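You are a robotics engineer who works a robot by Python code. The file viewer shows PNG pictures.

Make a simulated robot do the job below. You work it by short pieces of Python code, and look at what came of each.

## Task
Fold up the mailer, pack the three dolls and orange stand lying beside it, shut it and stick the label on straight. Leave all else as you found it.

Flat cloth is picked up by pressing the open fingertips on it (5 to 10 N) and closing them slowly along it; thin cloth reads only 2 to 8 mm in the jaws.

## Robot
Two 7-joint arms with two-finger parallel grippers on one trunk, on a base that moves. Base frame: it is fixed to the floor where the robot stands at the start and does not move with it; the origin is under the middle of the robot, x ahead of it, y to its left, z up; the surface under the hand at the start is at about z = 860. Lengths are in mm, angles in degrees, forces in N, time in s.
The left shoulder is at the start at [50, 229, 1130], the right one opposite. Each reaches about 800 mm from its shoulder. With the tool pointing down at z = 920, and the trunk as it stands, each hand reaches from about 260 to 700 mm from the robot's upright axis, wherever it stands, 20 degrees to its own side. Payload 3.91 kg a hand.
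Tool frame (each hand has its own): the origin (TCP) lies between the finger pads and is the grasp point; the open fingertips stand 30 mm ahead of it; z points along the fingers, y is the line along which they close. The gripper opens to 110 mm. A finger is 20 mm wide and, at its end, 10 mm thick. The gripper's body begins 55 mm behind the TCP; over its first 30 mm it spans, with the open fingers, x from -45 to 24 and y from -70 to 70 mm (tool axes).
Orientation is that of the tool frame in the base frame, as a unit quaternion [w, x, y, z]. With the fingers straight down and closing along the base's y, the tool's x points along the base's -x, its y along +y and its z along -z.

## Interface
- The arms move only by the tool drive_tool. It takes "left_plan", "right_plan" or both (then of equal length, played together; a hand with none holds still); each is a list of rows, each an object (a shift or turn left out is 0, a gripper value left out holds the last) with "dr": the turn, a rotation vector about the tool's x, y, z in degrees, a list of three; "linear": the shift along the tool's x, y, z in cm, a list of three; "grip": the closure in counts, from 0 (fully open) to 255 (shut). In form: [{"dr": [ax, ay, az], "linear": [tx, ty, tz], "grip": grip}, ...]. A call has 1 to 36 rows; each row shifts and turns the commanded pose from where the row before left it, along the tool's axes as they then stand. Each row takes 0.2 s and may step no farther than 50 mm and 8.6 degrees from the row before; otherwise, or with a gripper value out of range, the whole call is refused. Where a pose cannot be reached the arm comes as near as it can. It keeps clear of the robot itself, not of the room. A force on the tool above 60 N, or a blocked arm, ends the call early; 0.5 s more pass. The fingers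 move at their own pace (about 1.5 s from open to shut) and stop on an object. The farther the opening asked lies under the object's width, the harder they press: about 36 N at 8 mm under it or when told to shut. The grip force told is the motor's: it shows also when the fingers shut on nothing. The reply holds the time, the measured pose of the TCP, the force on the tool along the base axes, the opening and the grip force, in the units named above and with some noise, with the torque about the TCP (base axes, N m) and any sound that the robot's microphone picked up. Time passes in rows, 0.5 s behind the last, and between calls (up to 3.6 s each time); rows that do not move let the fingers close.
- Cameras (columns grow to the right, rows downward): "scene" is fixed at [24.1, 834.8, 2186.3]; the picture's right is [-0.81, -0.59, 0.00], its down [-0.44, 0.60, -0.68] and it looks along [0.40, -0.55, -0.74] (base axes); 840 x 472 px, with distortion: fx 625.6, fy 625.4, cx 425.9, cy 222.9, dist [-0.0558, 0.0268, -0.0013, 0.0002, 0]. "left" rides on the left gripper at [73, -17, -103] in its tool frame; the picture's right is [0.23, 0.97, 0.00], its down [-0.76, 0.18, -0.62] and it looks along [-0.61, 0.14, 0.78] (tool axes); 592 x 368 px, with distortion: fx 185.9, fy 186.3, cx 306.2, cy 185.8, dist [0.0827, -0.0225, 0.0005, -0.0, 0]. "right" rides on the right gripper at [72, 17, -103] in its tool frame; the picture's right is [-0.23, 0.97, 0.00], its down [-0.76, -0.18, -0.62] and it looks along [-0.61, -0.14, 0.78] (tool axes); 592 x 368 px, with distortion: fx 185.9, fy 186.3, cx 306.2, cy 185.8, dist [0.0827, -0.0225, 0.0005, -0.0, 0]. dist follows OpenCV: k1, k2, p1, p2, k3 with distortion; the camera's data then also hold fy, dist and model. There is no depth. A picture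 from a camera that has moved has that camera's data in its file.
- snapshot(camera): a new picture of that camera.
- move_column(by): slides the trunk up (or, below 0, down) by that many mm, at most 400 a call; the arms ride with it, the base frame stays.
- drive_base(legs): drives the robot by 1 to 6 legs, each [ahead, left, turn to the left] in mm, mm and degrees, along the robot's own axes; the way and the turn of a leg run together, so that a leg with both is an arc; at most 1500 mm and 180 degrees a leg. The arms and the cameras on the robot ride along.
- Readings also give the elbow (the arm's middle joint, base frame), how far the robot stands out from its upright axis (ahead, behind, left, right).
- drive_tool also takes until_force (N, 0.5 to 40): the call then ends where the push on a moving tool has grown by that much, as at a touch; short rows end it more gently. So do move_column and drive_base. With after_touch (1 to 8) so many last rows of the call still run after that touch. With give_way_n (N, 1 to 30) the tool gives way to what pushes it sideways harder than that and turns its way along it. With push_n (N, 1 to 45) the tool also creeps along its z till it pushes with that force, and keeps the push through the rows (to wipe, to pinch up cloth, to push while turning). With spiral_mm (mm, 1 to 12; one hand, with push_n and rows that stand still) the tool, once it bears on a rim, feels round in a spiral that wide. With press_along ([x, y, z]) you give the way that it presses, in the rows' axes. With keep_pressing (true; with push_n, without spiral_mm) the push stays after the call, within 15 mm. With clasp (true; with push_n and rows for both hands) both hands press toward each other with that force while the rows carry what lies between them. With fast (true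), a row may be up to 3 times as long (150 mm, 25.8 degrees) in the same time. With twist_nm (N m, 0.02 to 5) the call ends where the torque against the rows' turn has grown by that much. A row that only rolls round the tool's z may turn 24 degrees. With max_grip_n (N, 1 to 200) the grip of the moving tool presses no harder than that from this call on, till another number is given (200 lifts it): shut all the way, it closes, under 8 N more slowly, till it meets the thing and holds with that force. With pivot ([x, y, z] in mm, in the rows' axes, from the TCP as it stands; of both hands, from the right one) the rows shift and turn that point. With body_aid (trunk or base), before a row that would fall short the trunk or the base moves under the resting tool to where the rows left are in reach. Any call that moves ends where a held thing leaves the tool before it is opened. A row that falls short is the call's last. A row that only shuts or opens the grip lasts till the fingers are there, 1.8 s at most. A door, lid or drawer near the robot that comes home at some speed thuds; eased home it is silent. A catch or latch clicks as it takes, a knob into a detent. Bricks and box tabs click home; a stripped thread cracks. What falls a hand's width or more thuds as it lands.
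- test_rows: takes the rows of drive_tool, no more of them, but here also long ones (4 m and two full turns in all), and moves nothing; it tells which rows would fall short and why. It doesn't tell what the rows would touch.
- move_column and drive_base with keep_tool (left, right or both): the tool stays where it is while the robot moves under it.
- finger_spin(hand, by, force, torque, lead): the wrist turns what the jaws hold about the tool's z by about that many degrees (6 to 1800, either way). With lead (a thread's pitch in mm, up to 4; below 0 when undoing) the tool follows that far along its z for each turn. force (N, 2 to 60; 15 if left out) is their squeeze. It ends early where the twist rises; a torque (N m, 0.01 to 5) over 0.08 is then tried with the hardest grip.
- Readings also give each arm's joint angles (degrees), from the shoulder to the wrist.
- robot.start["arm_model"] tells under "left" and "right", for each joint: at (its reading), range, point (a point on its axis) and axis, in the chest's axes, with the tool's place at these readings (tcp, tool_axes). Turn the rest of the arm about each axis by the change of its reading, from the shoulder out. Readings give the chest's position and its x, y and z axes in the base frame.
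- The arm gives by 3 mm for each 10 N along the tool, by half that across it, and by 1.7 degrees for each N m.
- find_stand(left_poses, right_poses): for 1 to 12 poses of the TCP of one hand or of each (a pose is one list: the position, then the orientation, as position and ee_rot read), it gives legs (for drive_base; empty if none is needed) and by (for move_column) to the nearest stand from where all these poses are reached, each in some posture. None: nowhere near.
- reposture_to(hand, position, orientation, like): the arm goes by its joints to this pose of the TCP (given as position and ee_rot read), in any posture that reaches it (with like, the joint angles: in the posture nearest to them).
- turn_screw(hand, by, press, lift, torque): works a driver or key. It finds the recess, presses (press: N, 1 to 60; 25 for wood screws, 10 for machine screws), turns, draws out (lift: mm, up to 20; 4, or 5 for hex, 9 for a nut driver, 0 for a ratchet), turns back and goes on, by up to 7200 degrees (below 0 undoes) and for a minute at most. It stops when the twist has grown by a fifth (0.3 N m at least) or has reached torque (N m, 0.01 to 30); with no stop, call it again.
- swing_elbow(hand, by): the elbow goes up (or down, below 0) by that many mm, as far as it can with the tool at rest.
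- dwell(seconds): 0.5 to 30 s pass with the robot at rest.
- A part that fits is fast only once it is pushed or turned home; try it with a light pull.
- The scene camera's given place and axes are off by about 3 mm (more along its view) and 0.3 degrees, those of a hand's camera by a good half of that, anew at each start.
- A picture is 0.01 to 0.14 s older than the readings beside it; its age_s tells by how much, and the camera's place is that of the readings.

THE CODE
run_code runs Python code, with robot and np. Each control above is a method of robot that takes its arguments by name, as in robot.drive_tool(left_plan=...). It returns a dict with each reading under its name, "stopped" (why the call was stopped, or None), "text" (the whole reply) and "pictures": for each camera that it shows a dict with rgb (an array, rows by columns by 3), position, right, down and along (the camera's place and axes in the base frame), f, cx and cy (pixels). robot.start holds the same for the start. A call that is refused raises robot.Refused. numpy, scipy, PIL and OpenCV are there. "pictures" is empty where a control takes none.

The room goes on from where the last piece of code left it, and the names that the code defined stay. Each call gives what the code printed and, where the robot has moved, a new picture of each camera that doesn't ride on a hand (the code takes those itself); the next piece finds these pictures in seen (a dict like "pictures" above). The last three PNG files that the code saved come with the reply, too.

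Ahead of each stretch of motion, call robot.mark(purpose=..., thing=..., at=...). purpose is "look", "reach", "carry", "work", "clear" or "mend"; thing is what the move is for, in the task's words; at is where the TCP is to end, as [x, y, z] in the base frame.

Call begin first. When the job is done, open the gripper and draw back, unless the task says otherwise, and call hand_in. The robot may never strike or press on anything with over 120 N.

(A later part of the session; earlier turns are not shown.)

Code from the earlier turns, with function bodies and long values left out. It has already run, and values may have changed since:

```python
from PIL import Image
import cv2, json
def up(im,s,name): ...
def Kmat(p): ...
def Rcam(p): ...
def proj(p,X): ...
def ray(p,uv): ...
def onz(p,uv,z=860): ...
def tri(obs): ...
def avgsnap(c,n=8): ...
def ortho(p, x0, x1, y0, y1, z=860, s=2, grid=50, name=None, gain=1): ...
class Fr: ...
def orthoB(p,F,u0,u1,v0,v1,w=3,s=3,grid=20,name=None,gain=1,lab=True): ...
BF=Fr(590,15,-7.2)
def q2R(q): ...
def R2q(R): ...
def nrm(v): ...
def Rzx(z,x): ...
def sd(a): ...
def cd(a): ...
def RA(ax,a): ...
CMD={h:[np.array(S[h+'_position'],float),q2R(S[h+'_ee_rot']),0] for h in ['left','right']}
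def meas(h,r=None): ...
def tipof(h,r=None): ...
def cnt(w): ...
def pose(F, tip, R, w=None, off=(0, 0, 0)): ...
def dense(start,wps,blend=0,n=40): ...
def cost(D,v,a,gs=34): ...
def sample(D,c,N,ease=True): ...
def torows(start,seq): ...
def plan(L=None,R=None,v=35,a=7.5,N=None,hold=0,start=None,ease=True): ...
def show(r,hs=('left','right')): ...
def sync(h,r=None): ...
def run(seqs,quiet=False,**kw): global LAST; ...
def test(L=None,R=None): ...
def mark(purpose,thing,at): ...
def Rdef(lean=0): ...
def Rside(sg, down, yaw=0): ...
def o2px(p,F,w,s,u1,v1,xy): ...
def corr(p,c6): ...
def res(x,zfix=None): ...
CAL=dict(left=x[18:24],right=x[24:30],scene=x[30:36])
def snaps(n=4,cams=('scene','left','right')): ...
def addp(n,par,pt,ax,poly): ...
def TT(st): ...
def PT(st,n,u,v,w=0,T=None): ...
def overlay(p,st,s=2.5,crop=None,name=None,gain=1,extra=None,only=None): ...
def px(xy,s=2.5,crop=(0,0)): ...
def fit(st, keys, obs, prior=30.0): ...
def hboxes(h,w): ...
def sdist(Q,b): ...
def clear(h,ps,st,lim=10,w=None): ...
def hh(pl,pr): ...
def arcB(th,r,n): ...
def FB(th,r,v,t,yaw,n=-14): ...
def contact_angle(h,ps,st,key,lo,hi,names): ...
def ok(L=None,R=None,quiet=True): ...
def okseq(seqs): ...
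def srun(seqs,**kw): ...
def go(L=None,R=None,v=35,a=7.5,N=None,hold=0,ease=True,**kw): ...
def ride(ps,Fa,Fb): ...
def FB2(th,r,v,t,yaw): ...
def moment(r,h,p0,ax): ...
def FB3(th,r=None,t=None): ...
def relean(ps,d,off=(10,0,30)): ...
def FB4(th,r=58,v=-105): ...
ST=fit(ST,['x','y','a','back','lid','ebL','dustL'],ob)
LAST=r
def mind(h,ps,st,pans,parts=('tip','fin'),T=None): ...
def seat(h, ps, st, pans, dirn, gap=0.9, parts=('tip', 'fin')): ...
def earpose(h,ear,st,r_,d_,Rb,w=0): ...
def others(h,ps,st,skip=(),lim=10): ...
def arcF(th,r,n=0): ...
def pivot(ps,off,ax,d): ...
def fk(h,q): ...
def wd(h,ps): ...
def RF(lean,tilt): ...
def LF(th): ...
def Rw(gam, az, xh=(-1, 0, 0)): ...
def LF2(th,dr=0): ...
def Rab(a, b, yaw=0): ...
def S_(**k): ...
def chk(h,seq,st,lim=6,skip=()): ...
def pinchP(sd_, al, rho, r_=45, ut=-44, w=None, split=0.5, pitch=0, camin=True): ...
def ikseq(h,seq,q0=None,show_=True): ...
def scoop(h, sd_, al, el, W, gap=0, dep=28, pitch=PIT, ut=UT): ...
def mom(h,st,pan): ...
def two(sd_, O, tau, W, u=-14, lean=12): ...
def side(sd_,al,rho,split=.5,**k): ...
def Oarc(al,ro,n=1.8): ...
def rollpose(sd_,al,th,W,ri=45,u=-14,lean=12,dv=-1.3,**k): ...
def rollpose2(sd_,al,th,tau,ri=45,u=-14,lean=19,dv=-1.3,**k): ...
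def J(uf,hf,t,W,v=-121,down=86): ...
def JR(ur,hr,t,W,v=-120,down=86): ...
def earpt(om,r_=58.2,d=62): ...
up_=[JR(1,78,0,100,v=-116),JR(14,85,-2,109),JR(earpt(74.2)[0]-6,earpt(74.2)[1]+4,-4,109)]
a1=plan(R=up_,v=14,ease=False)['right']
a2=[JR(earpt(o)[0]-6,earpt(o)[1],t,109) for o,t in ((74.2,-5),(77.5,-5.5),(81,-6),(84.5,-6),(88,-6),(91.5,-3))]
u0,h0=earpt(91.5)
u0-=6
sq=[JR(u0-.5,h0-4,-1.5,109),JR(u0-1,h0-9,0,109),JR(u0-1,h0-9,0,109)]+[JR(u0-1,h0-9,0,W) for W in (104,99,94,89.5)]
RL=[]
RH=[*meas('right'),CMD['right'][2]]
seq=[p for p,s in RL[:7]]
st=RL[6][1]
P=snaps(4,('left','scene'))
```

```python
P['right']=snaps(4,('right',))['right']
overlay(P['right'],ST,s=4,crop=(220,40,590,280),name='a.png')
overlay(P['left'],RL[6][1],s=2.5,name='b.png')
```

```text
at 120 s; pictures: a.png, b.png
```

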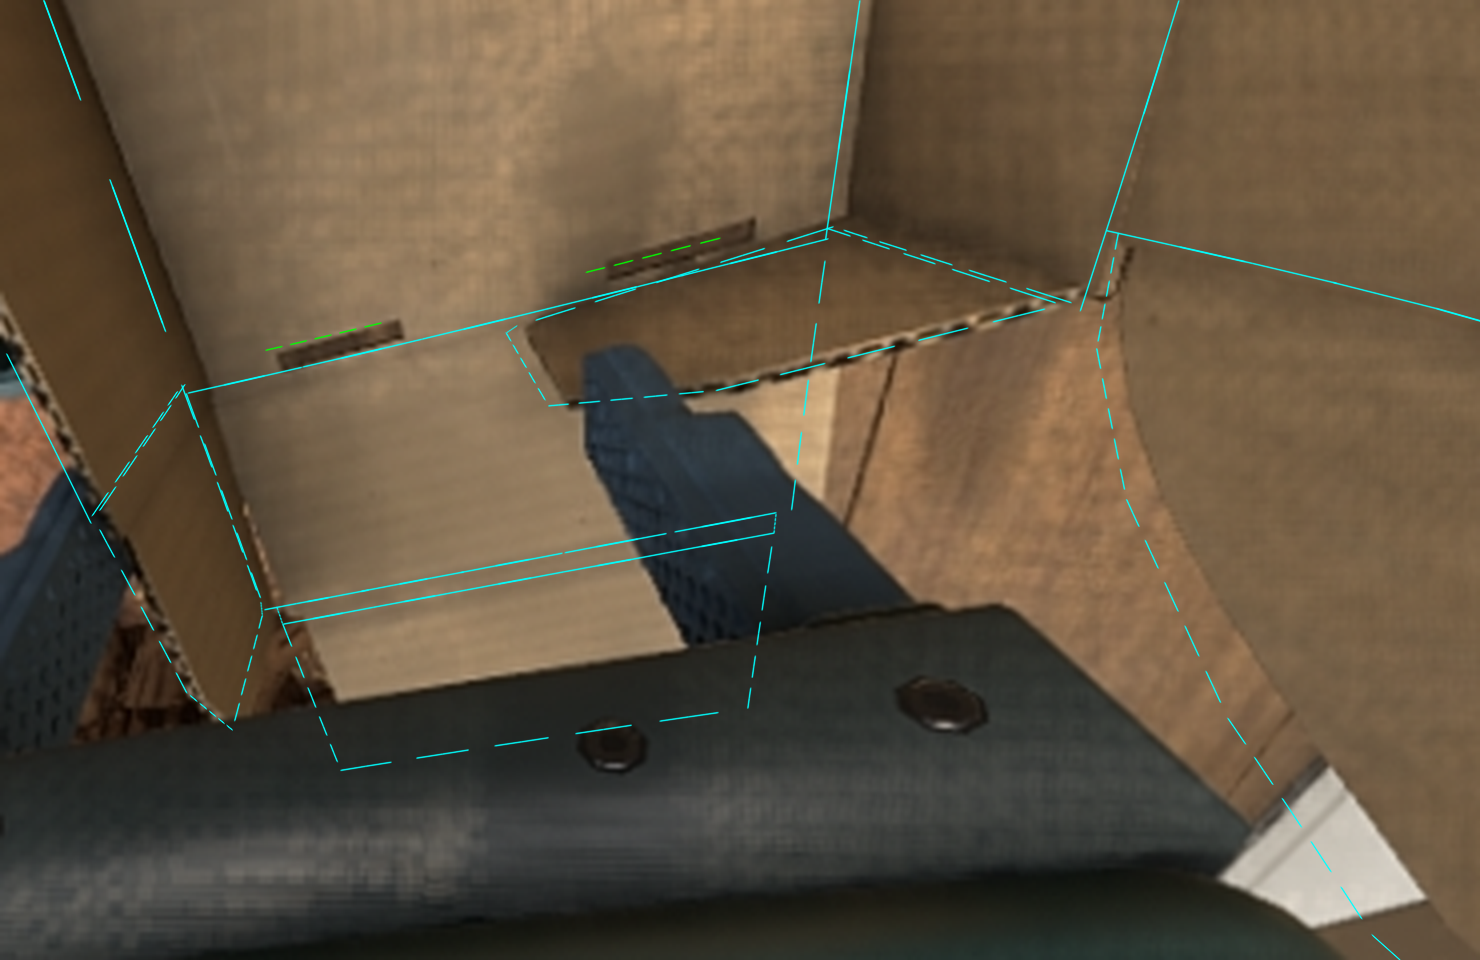

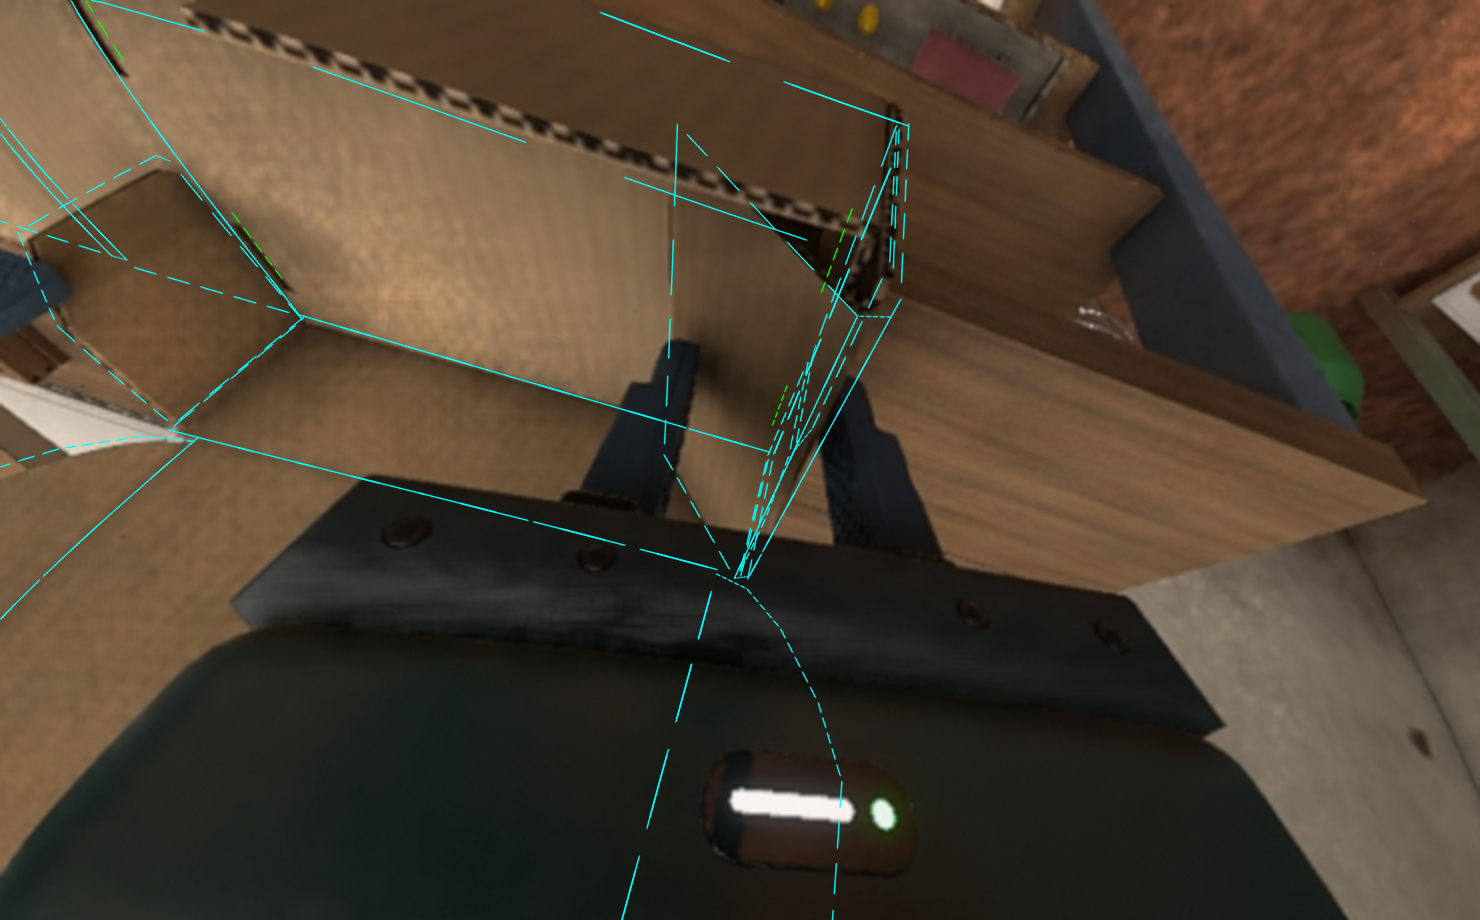

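```python
L=P['left']; Rr=P['right']; c4=(220,40); c5=(120,0)
obs=[(Rr,'base',-56.3,-112.2,px((279,361),4,c4)),(Rr,'base',-24.6,-112.2,px((402,329),4,c4)),(Rr,'base',24.6,-112.2,px((609,271),4,c4)),(Rr,'base',56.3,-112.2,px((754,229),4,c4)),(Rr,'base',77,-115.3,px((849,215),4,c4)),
(L,'outL',-77.5,118.3,px((942,170),4,c5)),(L,'outL',-77.5,189.5,px((928,462),4,c5)),(L,'efL',-146,115.3,px((897,385),4,c5)),(L,'base',77,-115.3,px((303,323))),(L,'base',-24.6,-112.2,px((125,76))),(L,'base',56.3,-112.2,px((289,289)))]
st=fit(RL[6][1],['x','y','a','front','outL'],obs,prior=10)
overlay(L,st,s=4,crop=(120,0,490,240),name='b.png')
print(Fr(st['x'],st['y'],st['a'],862).B(tipof('left')),BF.B(tipof('left')))
```

```text
{'x': 462.7, 'y': 25.8, 'a': 3.1, 'front': 85.6, 'outL': 88.4} res [ 0.8  0.9  0.5  0.8 -0.1  1.2 -0.2  1.4  0.9  1.5  1.2  1.1  0.2 -2.2  1.4  0.3  3.2  0.6 -0.2 -0.2 -0.   0.6]
[-14.42 103.2   42.51] [-15.57  99.83  42.51]
at 120 s; pictures: b.png
```

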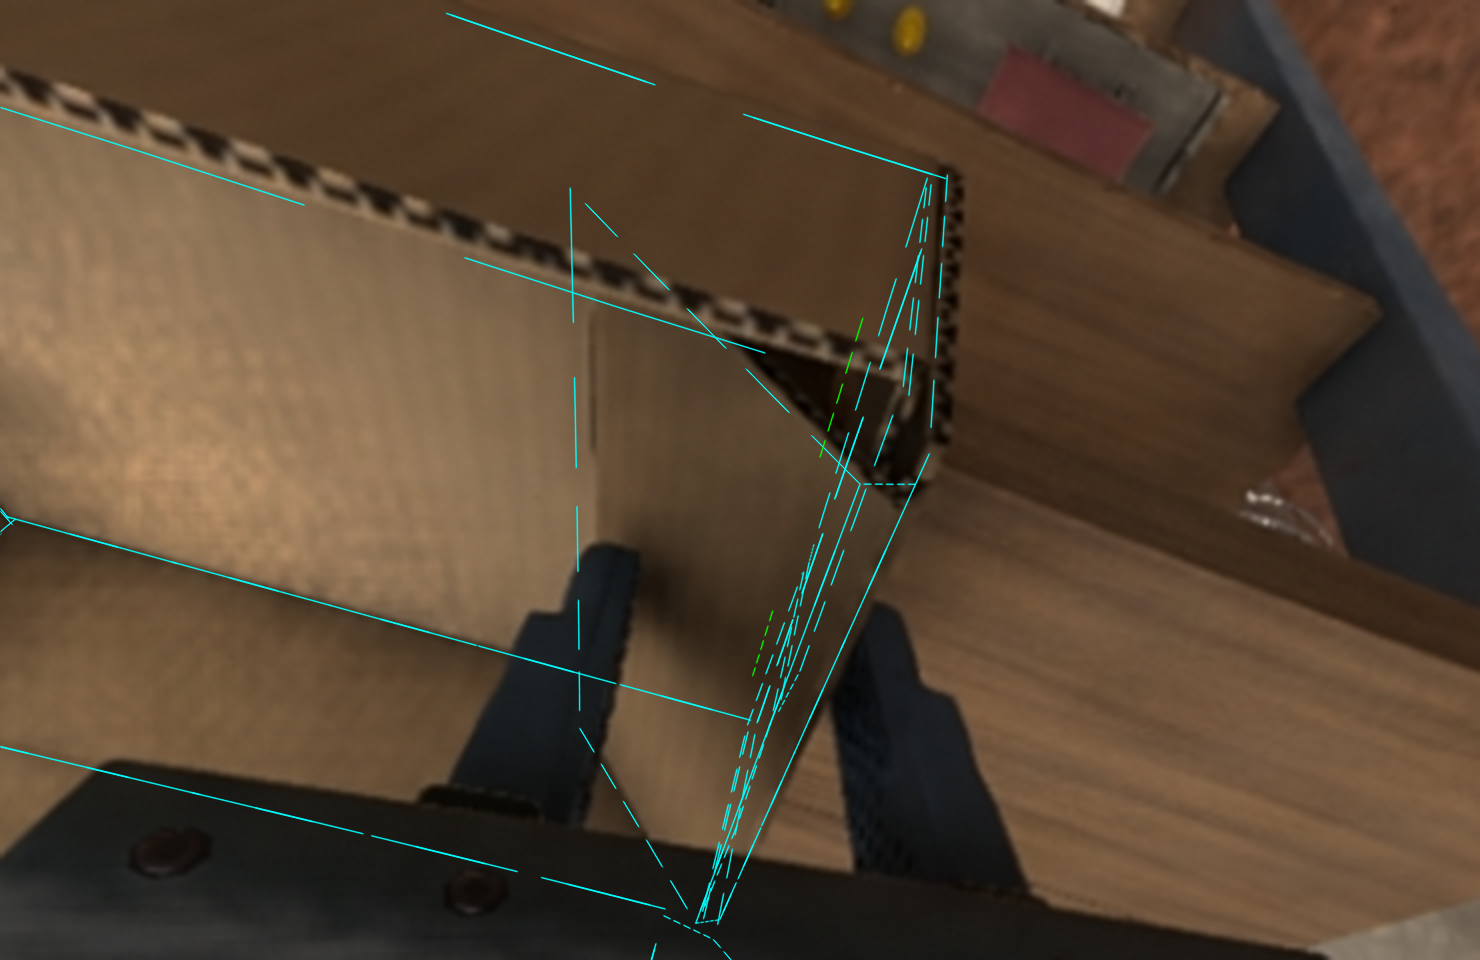

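```python
ST.update(x=462.6,y=26.8,a=3.0,front=86); BF.set(ST['x'],ST['y'],ST['a'],862)
seq=[]
for (th,tau),dz in zip(((236,4),(245,2),(253,1),(261,.5),(268,0)),(0,.5,1,2,3)):
    ps,st,inf=rollpose2('L',89.5,th,tau,dv=-.8); ps[0]=ps[0]-[0,0,dz]; seq.append(ps); print(inf,BF.B(ps[0]+30*ps[1][:,2]).round(1))
mark('work','left side wall of the mailer',seq[-1][0])
r=srun({'left':seq},until_force=20)
st=side('L',90,178)
P=snaps(4,('left','scene'))
overlay(P['left'],st,s=4,crop=(120,0,490,240),name='b.png')
up(P['left']['rgb'][40:200,230:410],7,'c.png')
```

```text
(np.float64(34.7), 35) [-14.  102.3  37.5]
(np.float64(28.8), 32) [-14.  105.2  33.5]
(np.float64(23.0), 29) [-14.  108.   30.3]
(np.float64(17.0), 27) [-14.  111.   27.3]
(np.float64(11.6), 26) [-14.  113.7  25.2]
t 121.2 stopped: None {}
left tipB [-16.2 113.8  28.8] err [-2.4 -0.   3.5] rot 0.4 F [-1.2, 0.6, 8.3] w 9.5 gf 27.6 q [98.4, 41.4, -106.4, 121.3, -110.0, 75.4, -93.1]
right tipB [ -41.4 -117.    54.4] err [1.3 0.1 5. ] rot 1.2 F [0.6, -1.0, 8.9] w 88.8 gf 0.4 q [88.5, 34.7, -87.8, 107.5, -90.6, 87.4, -18.9]
  > left joints allow a turn about the tool's z of: [80.0, -290.0]
at 122 s; pictures: scene, b.png, c.png
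```

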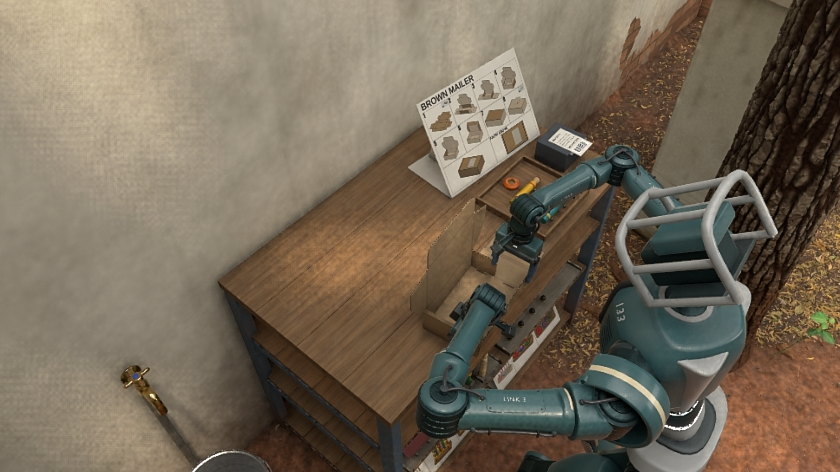

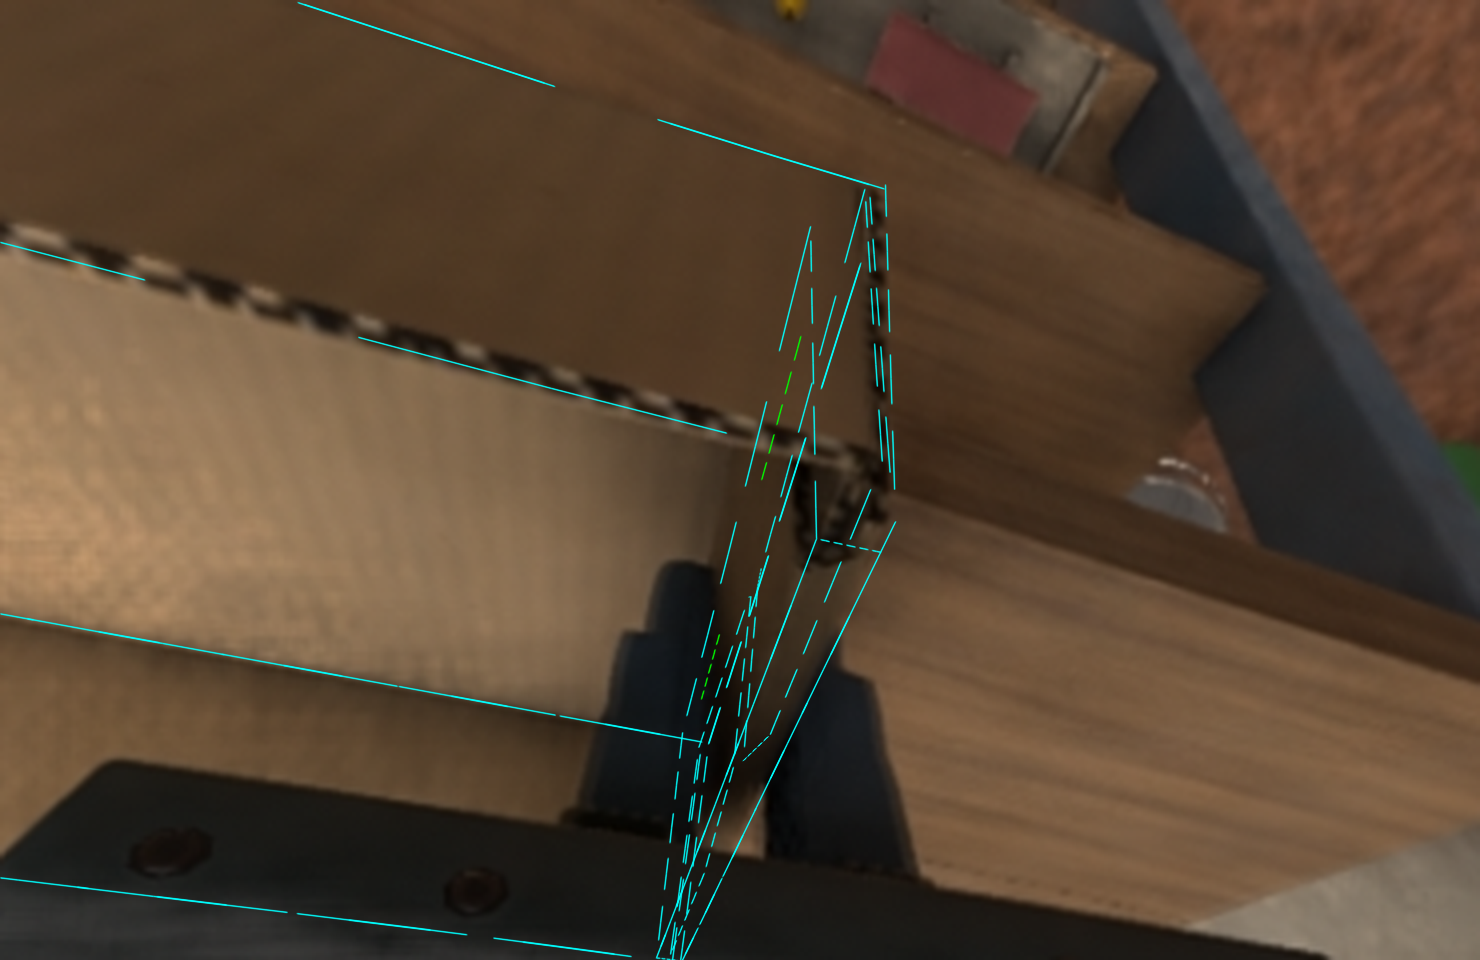

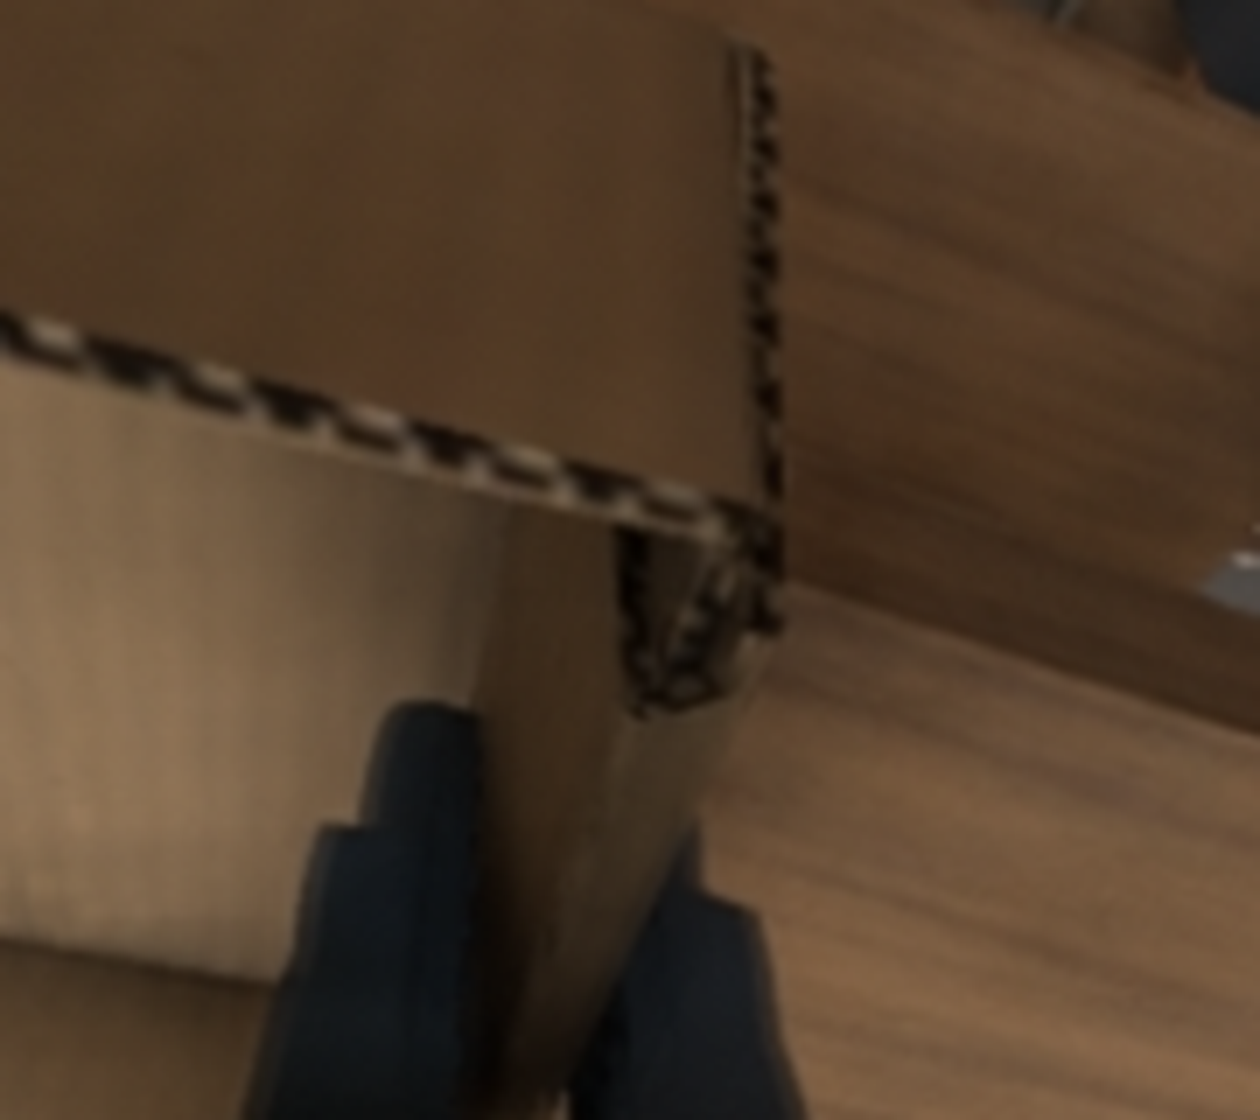

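```python
print(LAST['text'])
L=snaps(10,('left',))['left']
def onu(p,uv,u):
    d=BF.R.T@ray(p,uv)[0]; o=BF.B(p['position']); return (o+d*(u-o[0])/d[0]).round(1)
im=L['rgb'][95:165,295:365].astype(float); im=np.clip((im/255)**.7*330,0,255).astype(np.uint8)
im=np.array(Image.fromarray(im).resize((1120,1120),Image.BICUBIC))
for v_ in range(106,125,2):
    for w_ in range(66,83,2):
        q=(proj(L,BF.W([-73.5,v_,w_]))[0]-[295,95]+.5)*16
        cv2.circle(im,(int(q[0]),int(q[1])),3 if (v_%10 or w_%10) else 7,(0,255,255),-1)
Image.fromarray(im).save('a.png')
print(BF.B(L['position']))
```

```text
time_s: 121.2
left_position: [430.5, 139.1, 919.1]
left_ee_rot: [0.168, -0.027, 0.985, 0.003]
left_force: [-1.2, 0.6, 8.3]
left_ft_torque: [-0.15, 0.05, 0.06]
left_gripper_width: 9.5
left_grasp_force: 27.6
left_joint angles: [98.4, 41.4, -106.4, 121.3, -110.0, 75.4, -93.1]
left_elbow: [295.8, 420.3, 1162.3]
right_position: [426.8, -94.3, 946.3]
right_ee_rot: [-0.018, 0.697, 0.716, 0.032]
right_force: [0.6, -1.0, 8.9]
right_ft_torque: [0.01, -0.54, -0.07]
right_gripper_width: 88.8
right_grasp_force: 0.4
right_joint angles: [88.5, 34.7, -87.8, 107.5, -90.6, 87.4, -18.9]
right_elbow: [317.9, -389.4, 1126.9]
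left joints allow a turn about the tool's z of: [80.0, -290.0]
trunk travel left (down, up): [-350.0, 153.0]
robot x, y, heading: [-1.3, 0.1, 0.0]
stands out: [487.0, 295.0, 485.0, 447.0]
chest position: [-1.6, -0.4, 1133.5]
chest axes: [[1.0, 0.0001, 0.0014], [-0.0001, 1.0, -0.0001], [-0.0014, 0.0001, 1.0]]
[-123.23   98.02  131.6 ]
at 122 s; pictures: a.png
```

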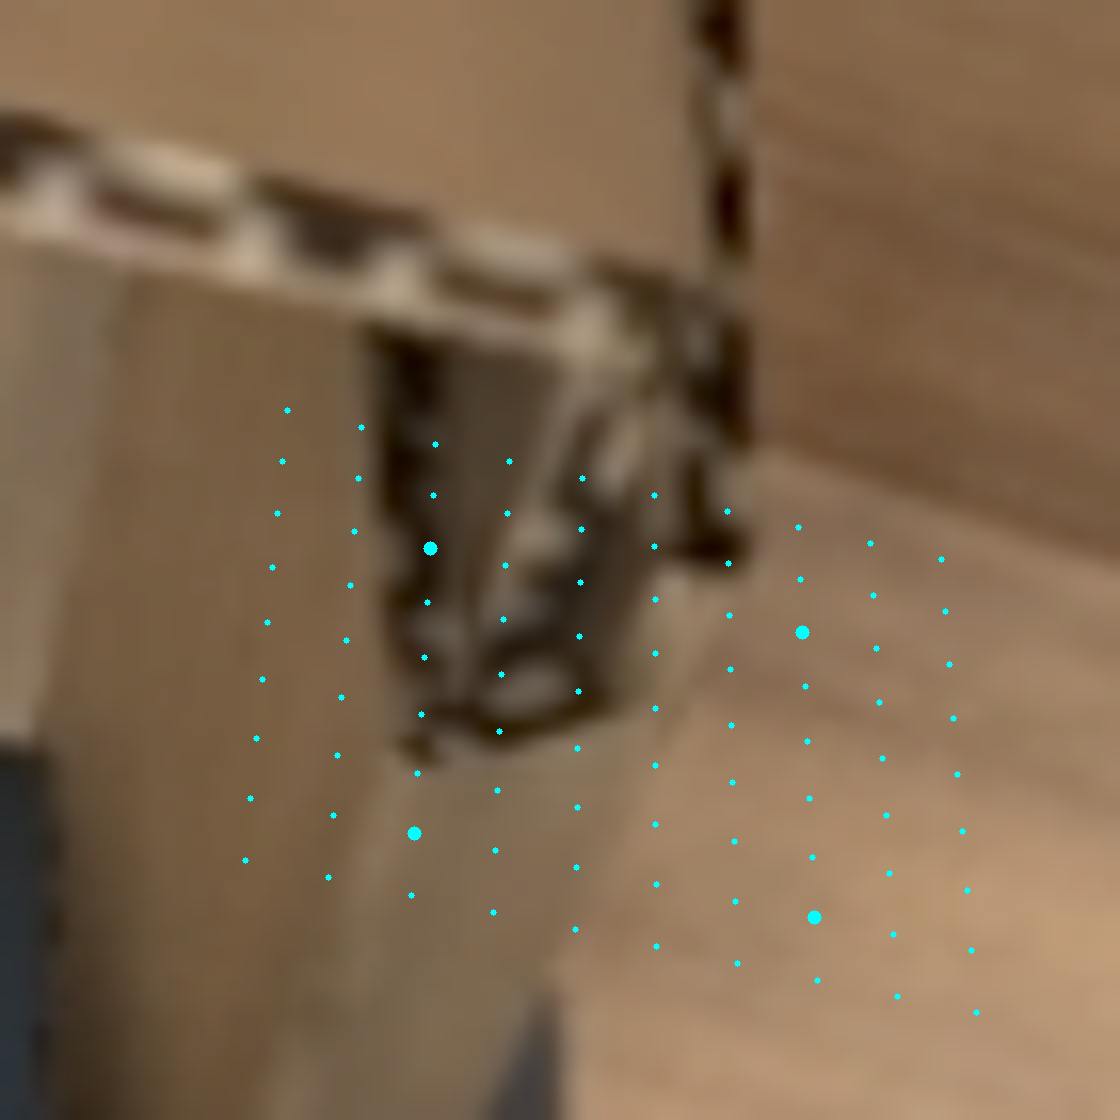

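```python
p,R=meas('left'); o=R.T@(np.array(L['position'])-p); print('cam in tool',o.round(1))
for q in ((375,477),(560,505),(750,535),(950,567),(1130,597)):
    d=R.T@ray(L,px(q))[0]; print(q,[(o+d*(z-o[2])/d[2]).round(1) for z in (-55,-50)])
Sx=snaps(10,('scene',))['scene']
up(Sx['rgb'][215:290,485:555],15,'a.png')
Rr=snaps(6,('right',))['right']
im=np.clip((L['rgb'][150:260,230:400]/255.)**.55*300,0,255).astype(np.uint8); up(im,8,'b.png')
```

```text
cam in tool [  66.9  -15.9 -102.4]
(375, 477) [array([ 18.2, -55.8, -55. ]), array([ 13.1, -60. , -50. ])]
(560, 505) [array([ 18.1, -33.9, -55. ]), array([ 12.9, -35.8, -50. ])]
(750, 535) [array([ 18. ,  -7.5, -55. ]), array([ 12.8,  -6.6, -50. ])]
(950, 567) [array([ 18.1,  23.6, -55. ]), array([ 13. ,  27.7, -50. ])]
(1130, 597) [array([ 18.3,  53. , -55. ]), array([ 13.2,  60.3, -50. ])]
at 122 s; pictures: a.png, b.png
```

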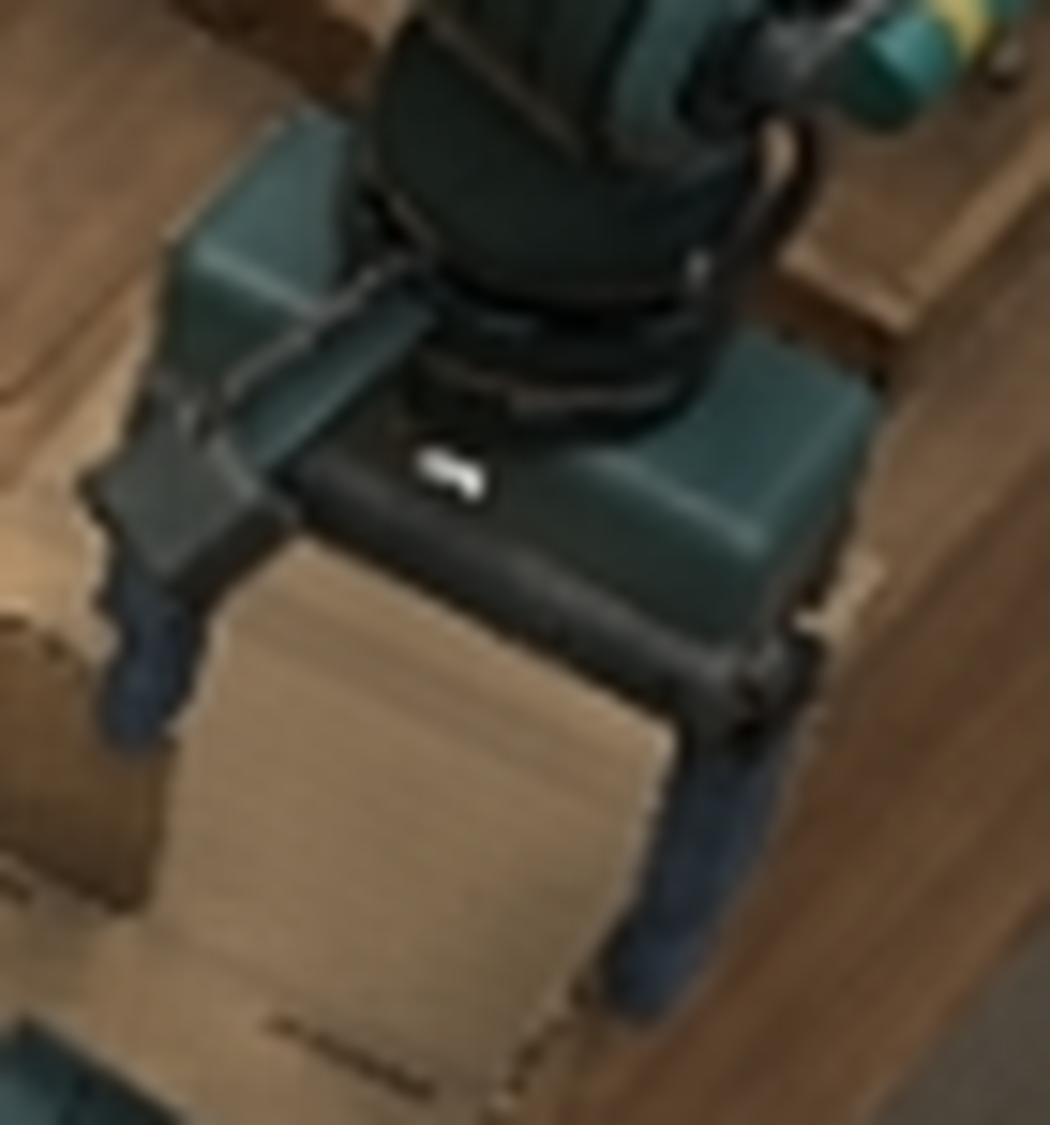

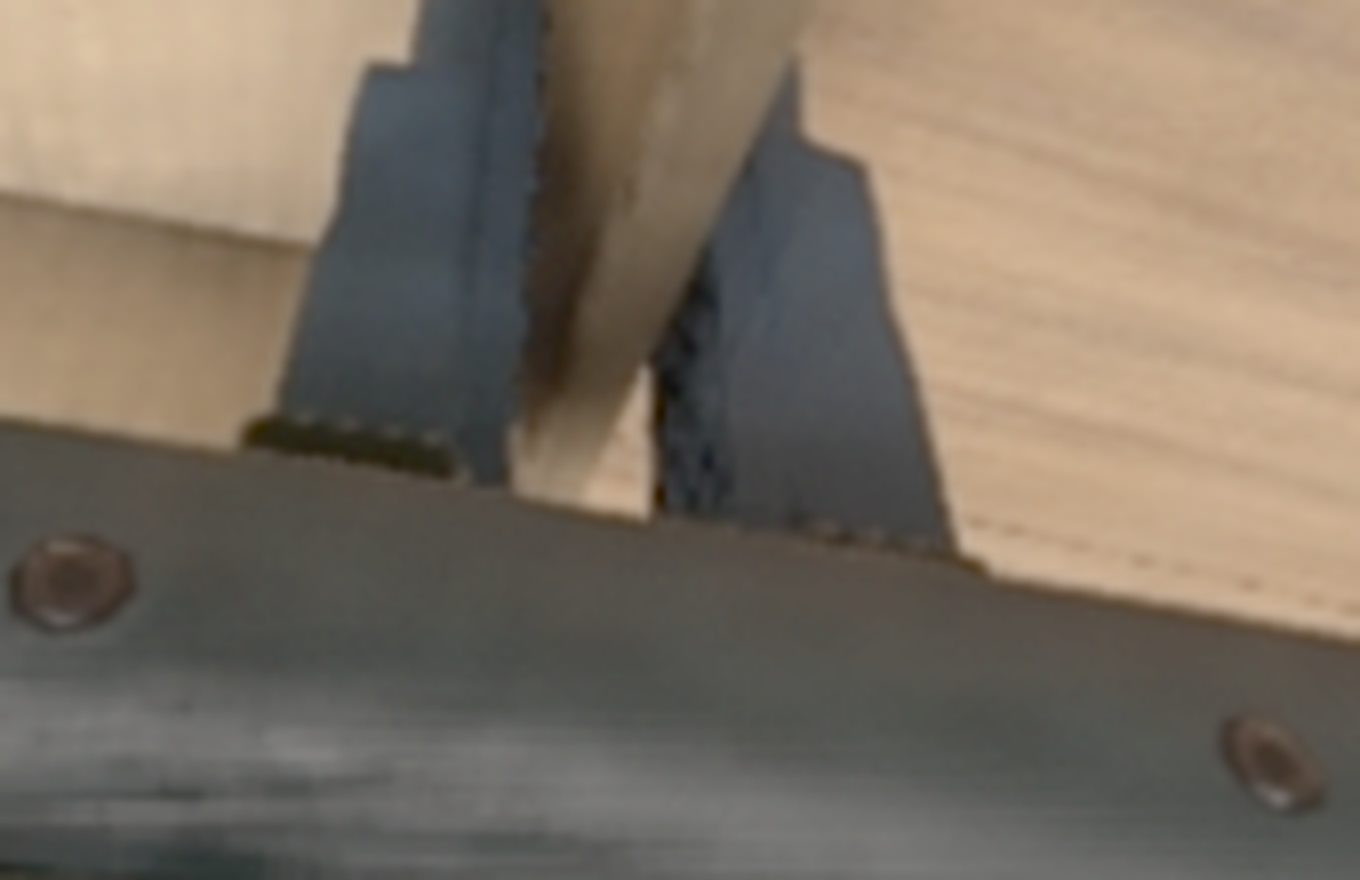

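```python
print(CAL)
F2=Fr(517,30,0.5,862)
tl=ride(CMD['left'],BF,F2); tr=ride(CMD['right'],BF,F2)
mark('carry','mailer',tl[0])
r=go(L=[tl],R=[tr],N=8)
ST.update(x=517,y=30,a=.5,outL=90,rimL=60,inL=120); BF.set(517,30,.5,862)
P=snaps(4)
overlay(P['right'],ST,s=4,crop=(220,40,590,280),name='c.png')
overlay(P['left'],ST,s=2.5,name='b.png')
overlay(P['scene'],ST,s=5,crop=(300,160,580,400),name='a.png',extra=[((416.5+.063*y0,y0,862),(416.5+.063*(y0+100),y0+100,862)) for y0 in (-310,-210,-110,-10,90,190,290)])
show(LAST)
```

```text
{'left': array([ 1.45,  2.79,  0.94, -0.24,  0.15, -0.04]), 'right': array([ 0.82,  1.18,  4.79, -0.08,  0.01,  0.08]), 'scene': array([-0.12,  1.3 , -2.92,  0.13, -0.12,  0.1 ])}
t 122.4 stopped: stopped in row 2 (left hand): the held thing left the tool; the commanded pose is now the measured one {}
left tipB [-14.7 113.9  26.1] err [-59.9  -4.2   0.9] rot 2.4 F [-0.1, 0.3, 0.3] w 12.5 gf 2.3 q [98.1, 41.3, -106.4, 120.7, -109.6, 75.3, -94.0]
right tipB [ -41.8 -118.3   55.7] err [-48.2  -6.4   6.3] rot 3.1 F [0.2, -0.6, 2.6] w 88.7 gf 0.1 q [88.6, 34.8, -87.7, 107.8, -90.7, 87.4, -18.8]
  > left joints allow a turn about the tool's z of: [80.0, -290.0]
  > right joints allow a turn about the tool's z of: [190.0, -150.0]
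  > stopped in row 2 (left hand): the held thing left the tool; the commanded pose is now the measured one
t 122.4 stopped: stopped in row 2 (left hand): the held thing left the tool; the commanded pose is now the measured one {}
left tipB [-74.1 110.4  26.1] err [0. 0. 0.] rot 0.0 F [-0.1, 0.3, 0.3] w 12.5 gf 2.3 q [98.1, 41.3, -106.4, 120.7, -109.6, 75.3, -94.0]
right tipB [ -91.  -122.8   55.7] err [0. 0. 0.] rot 0.0 F [0.2, -0.6, 2.6] w 88.7 gf 0.1 q [88.6, 34.8, -87.7, 107.8, -90.7, 87.4, -18.8]
  > left joints allow a turn about the tool's z of: [80.0, -290.0]
  > right joints allow a turn about the tool's z of: [190.0, -150.0]
  > stopped in row 2 (left hand): the held thing left the tool; the commanded pose is now the measured one
at 122 s; pictures: scene, c.png, b.png, a.png
```

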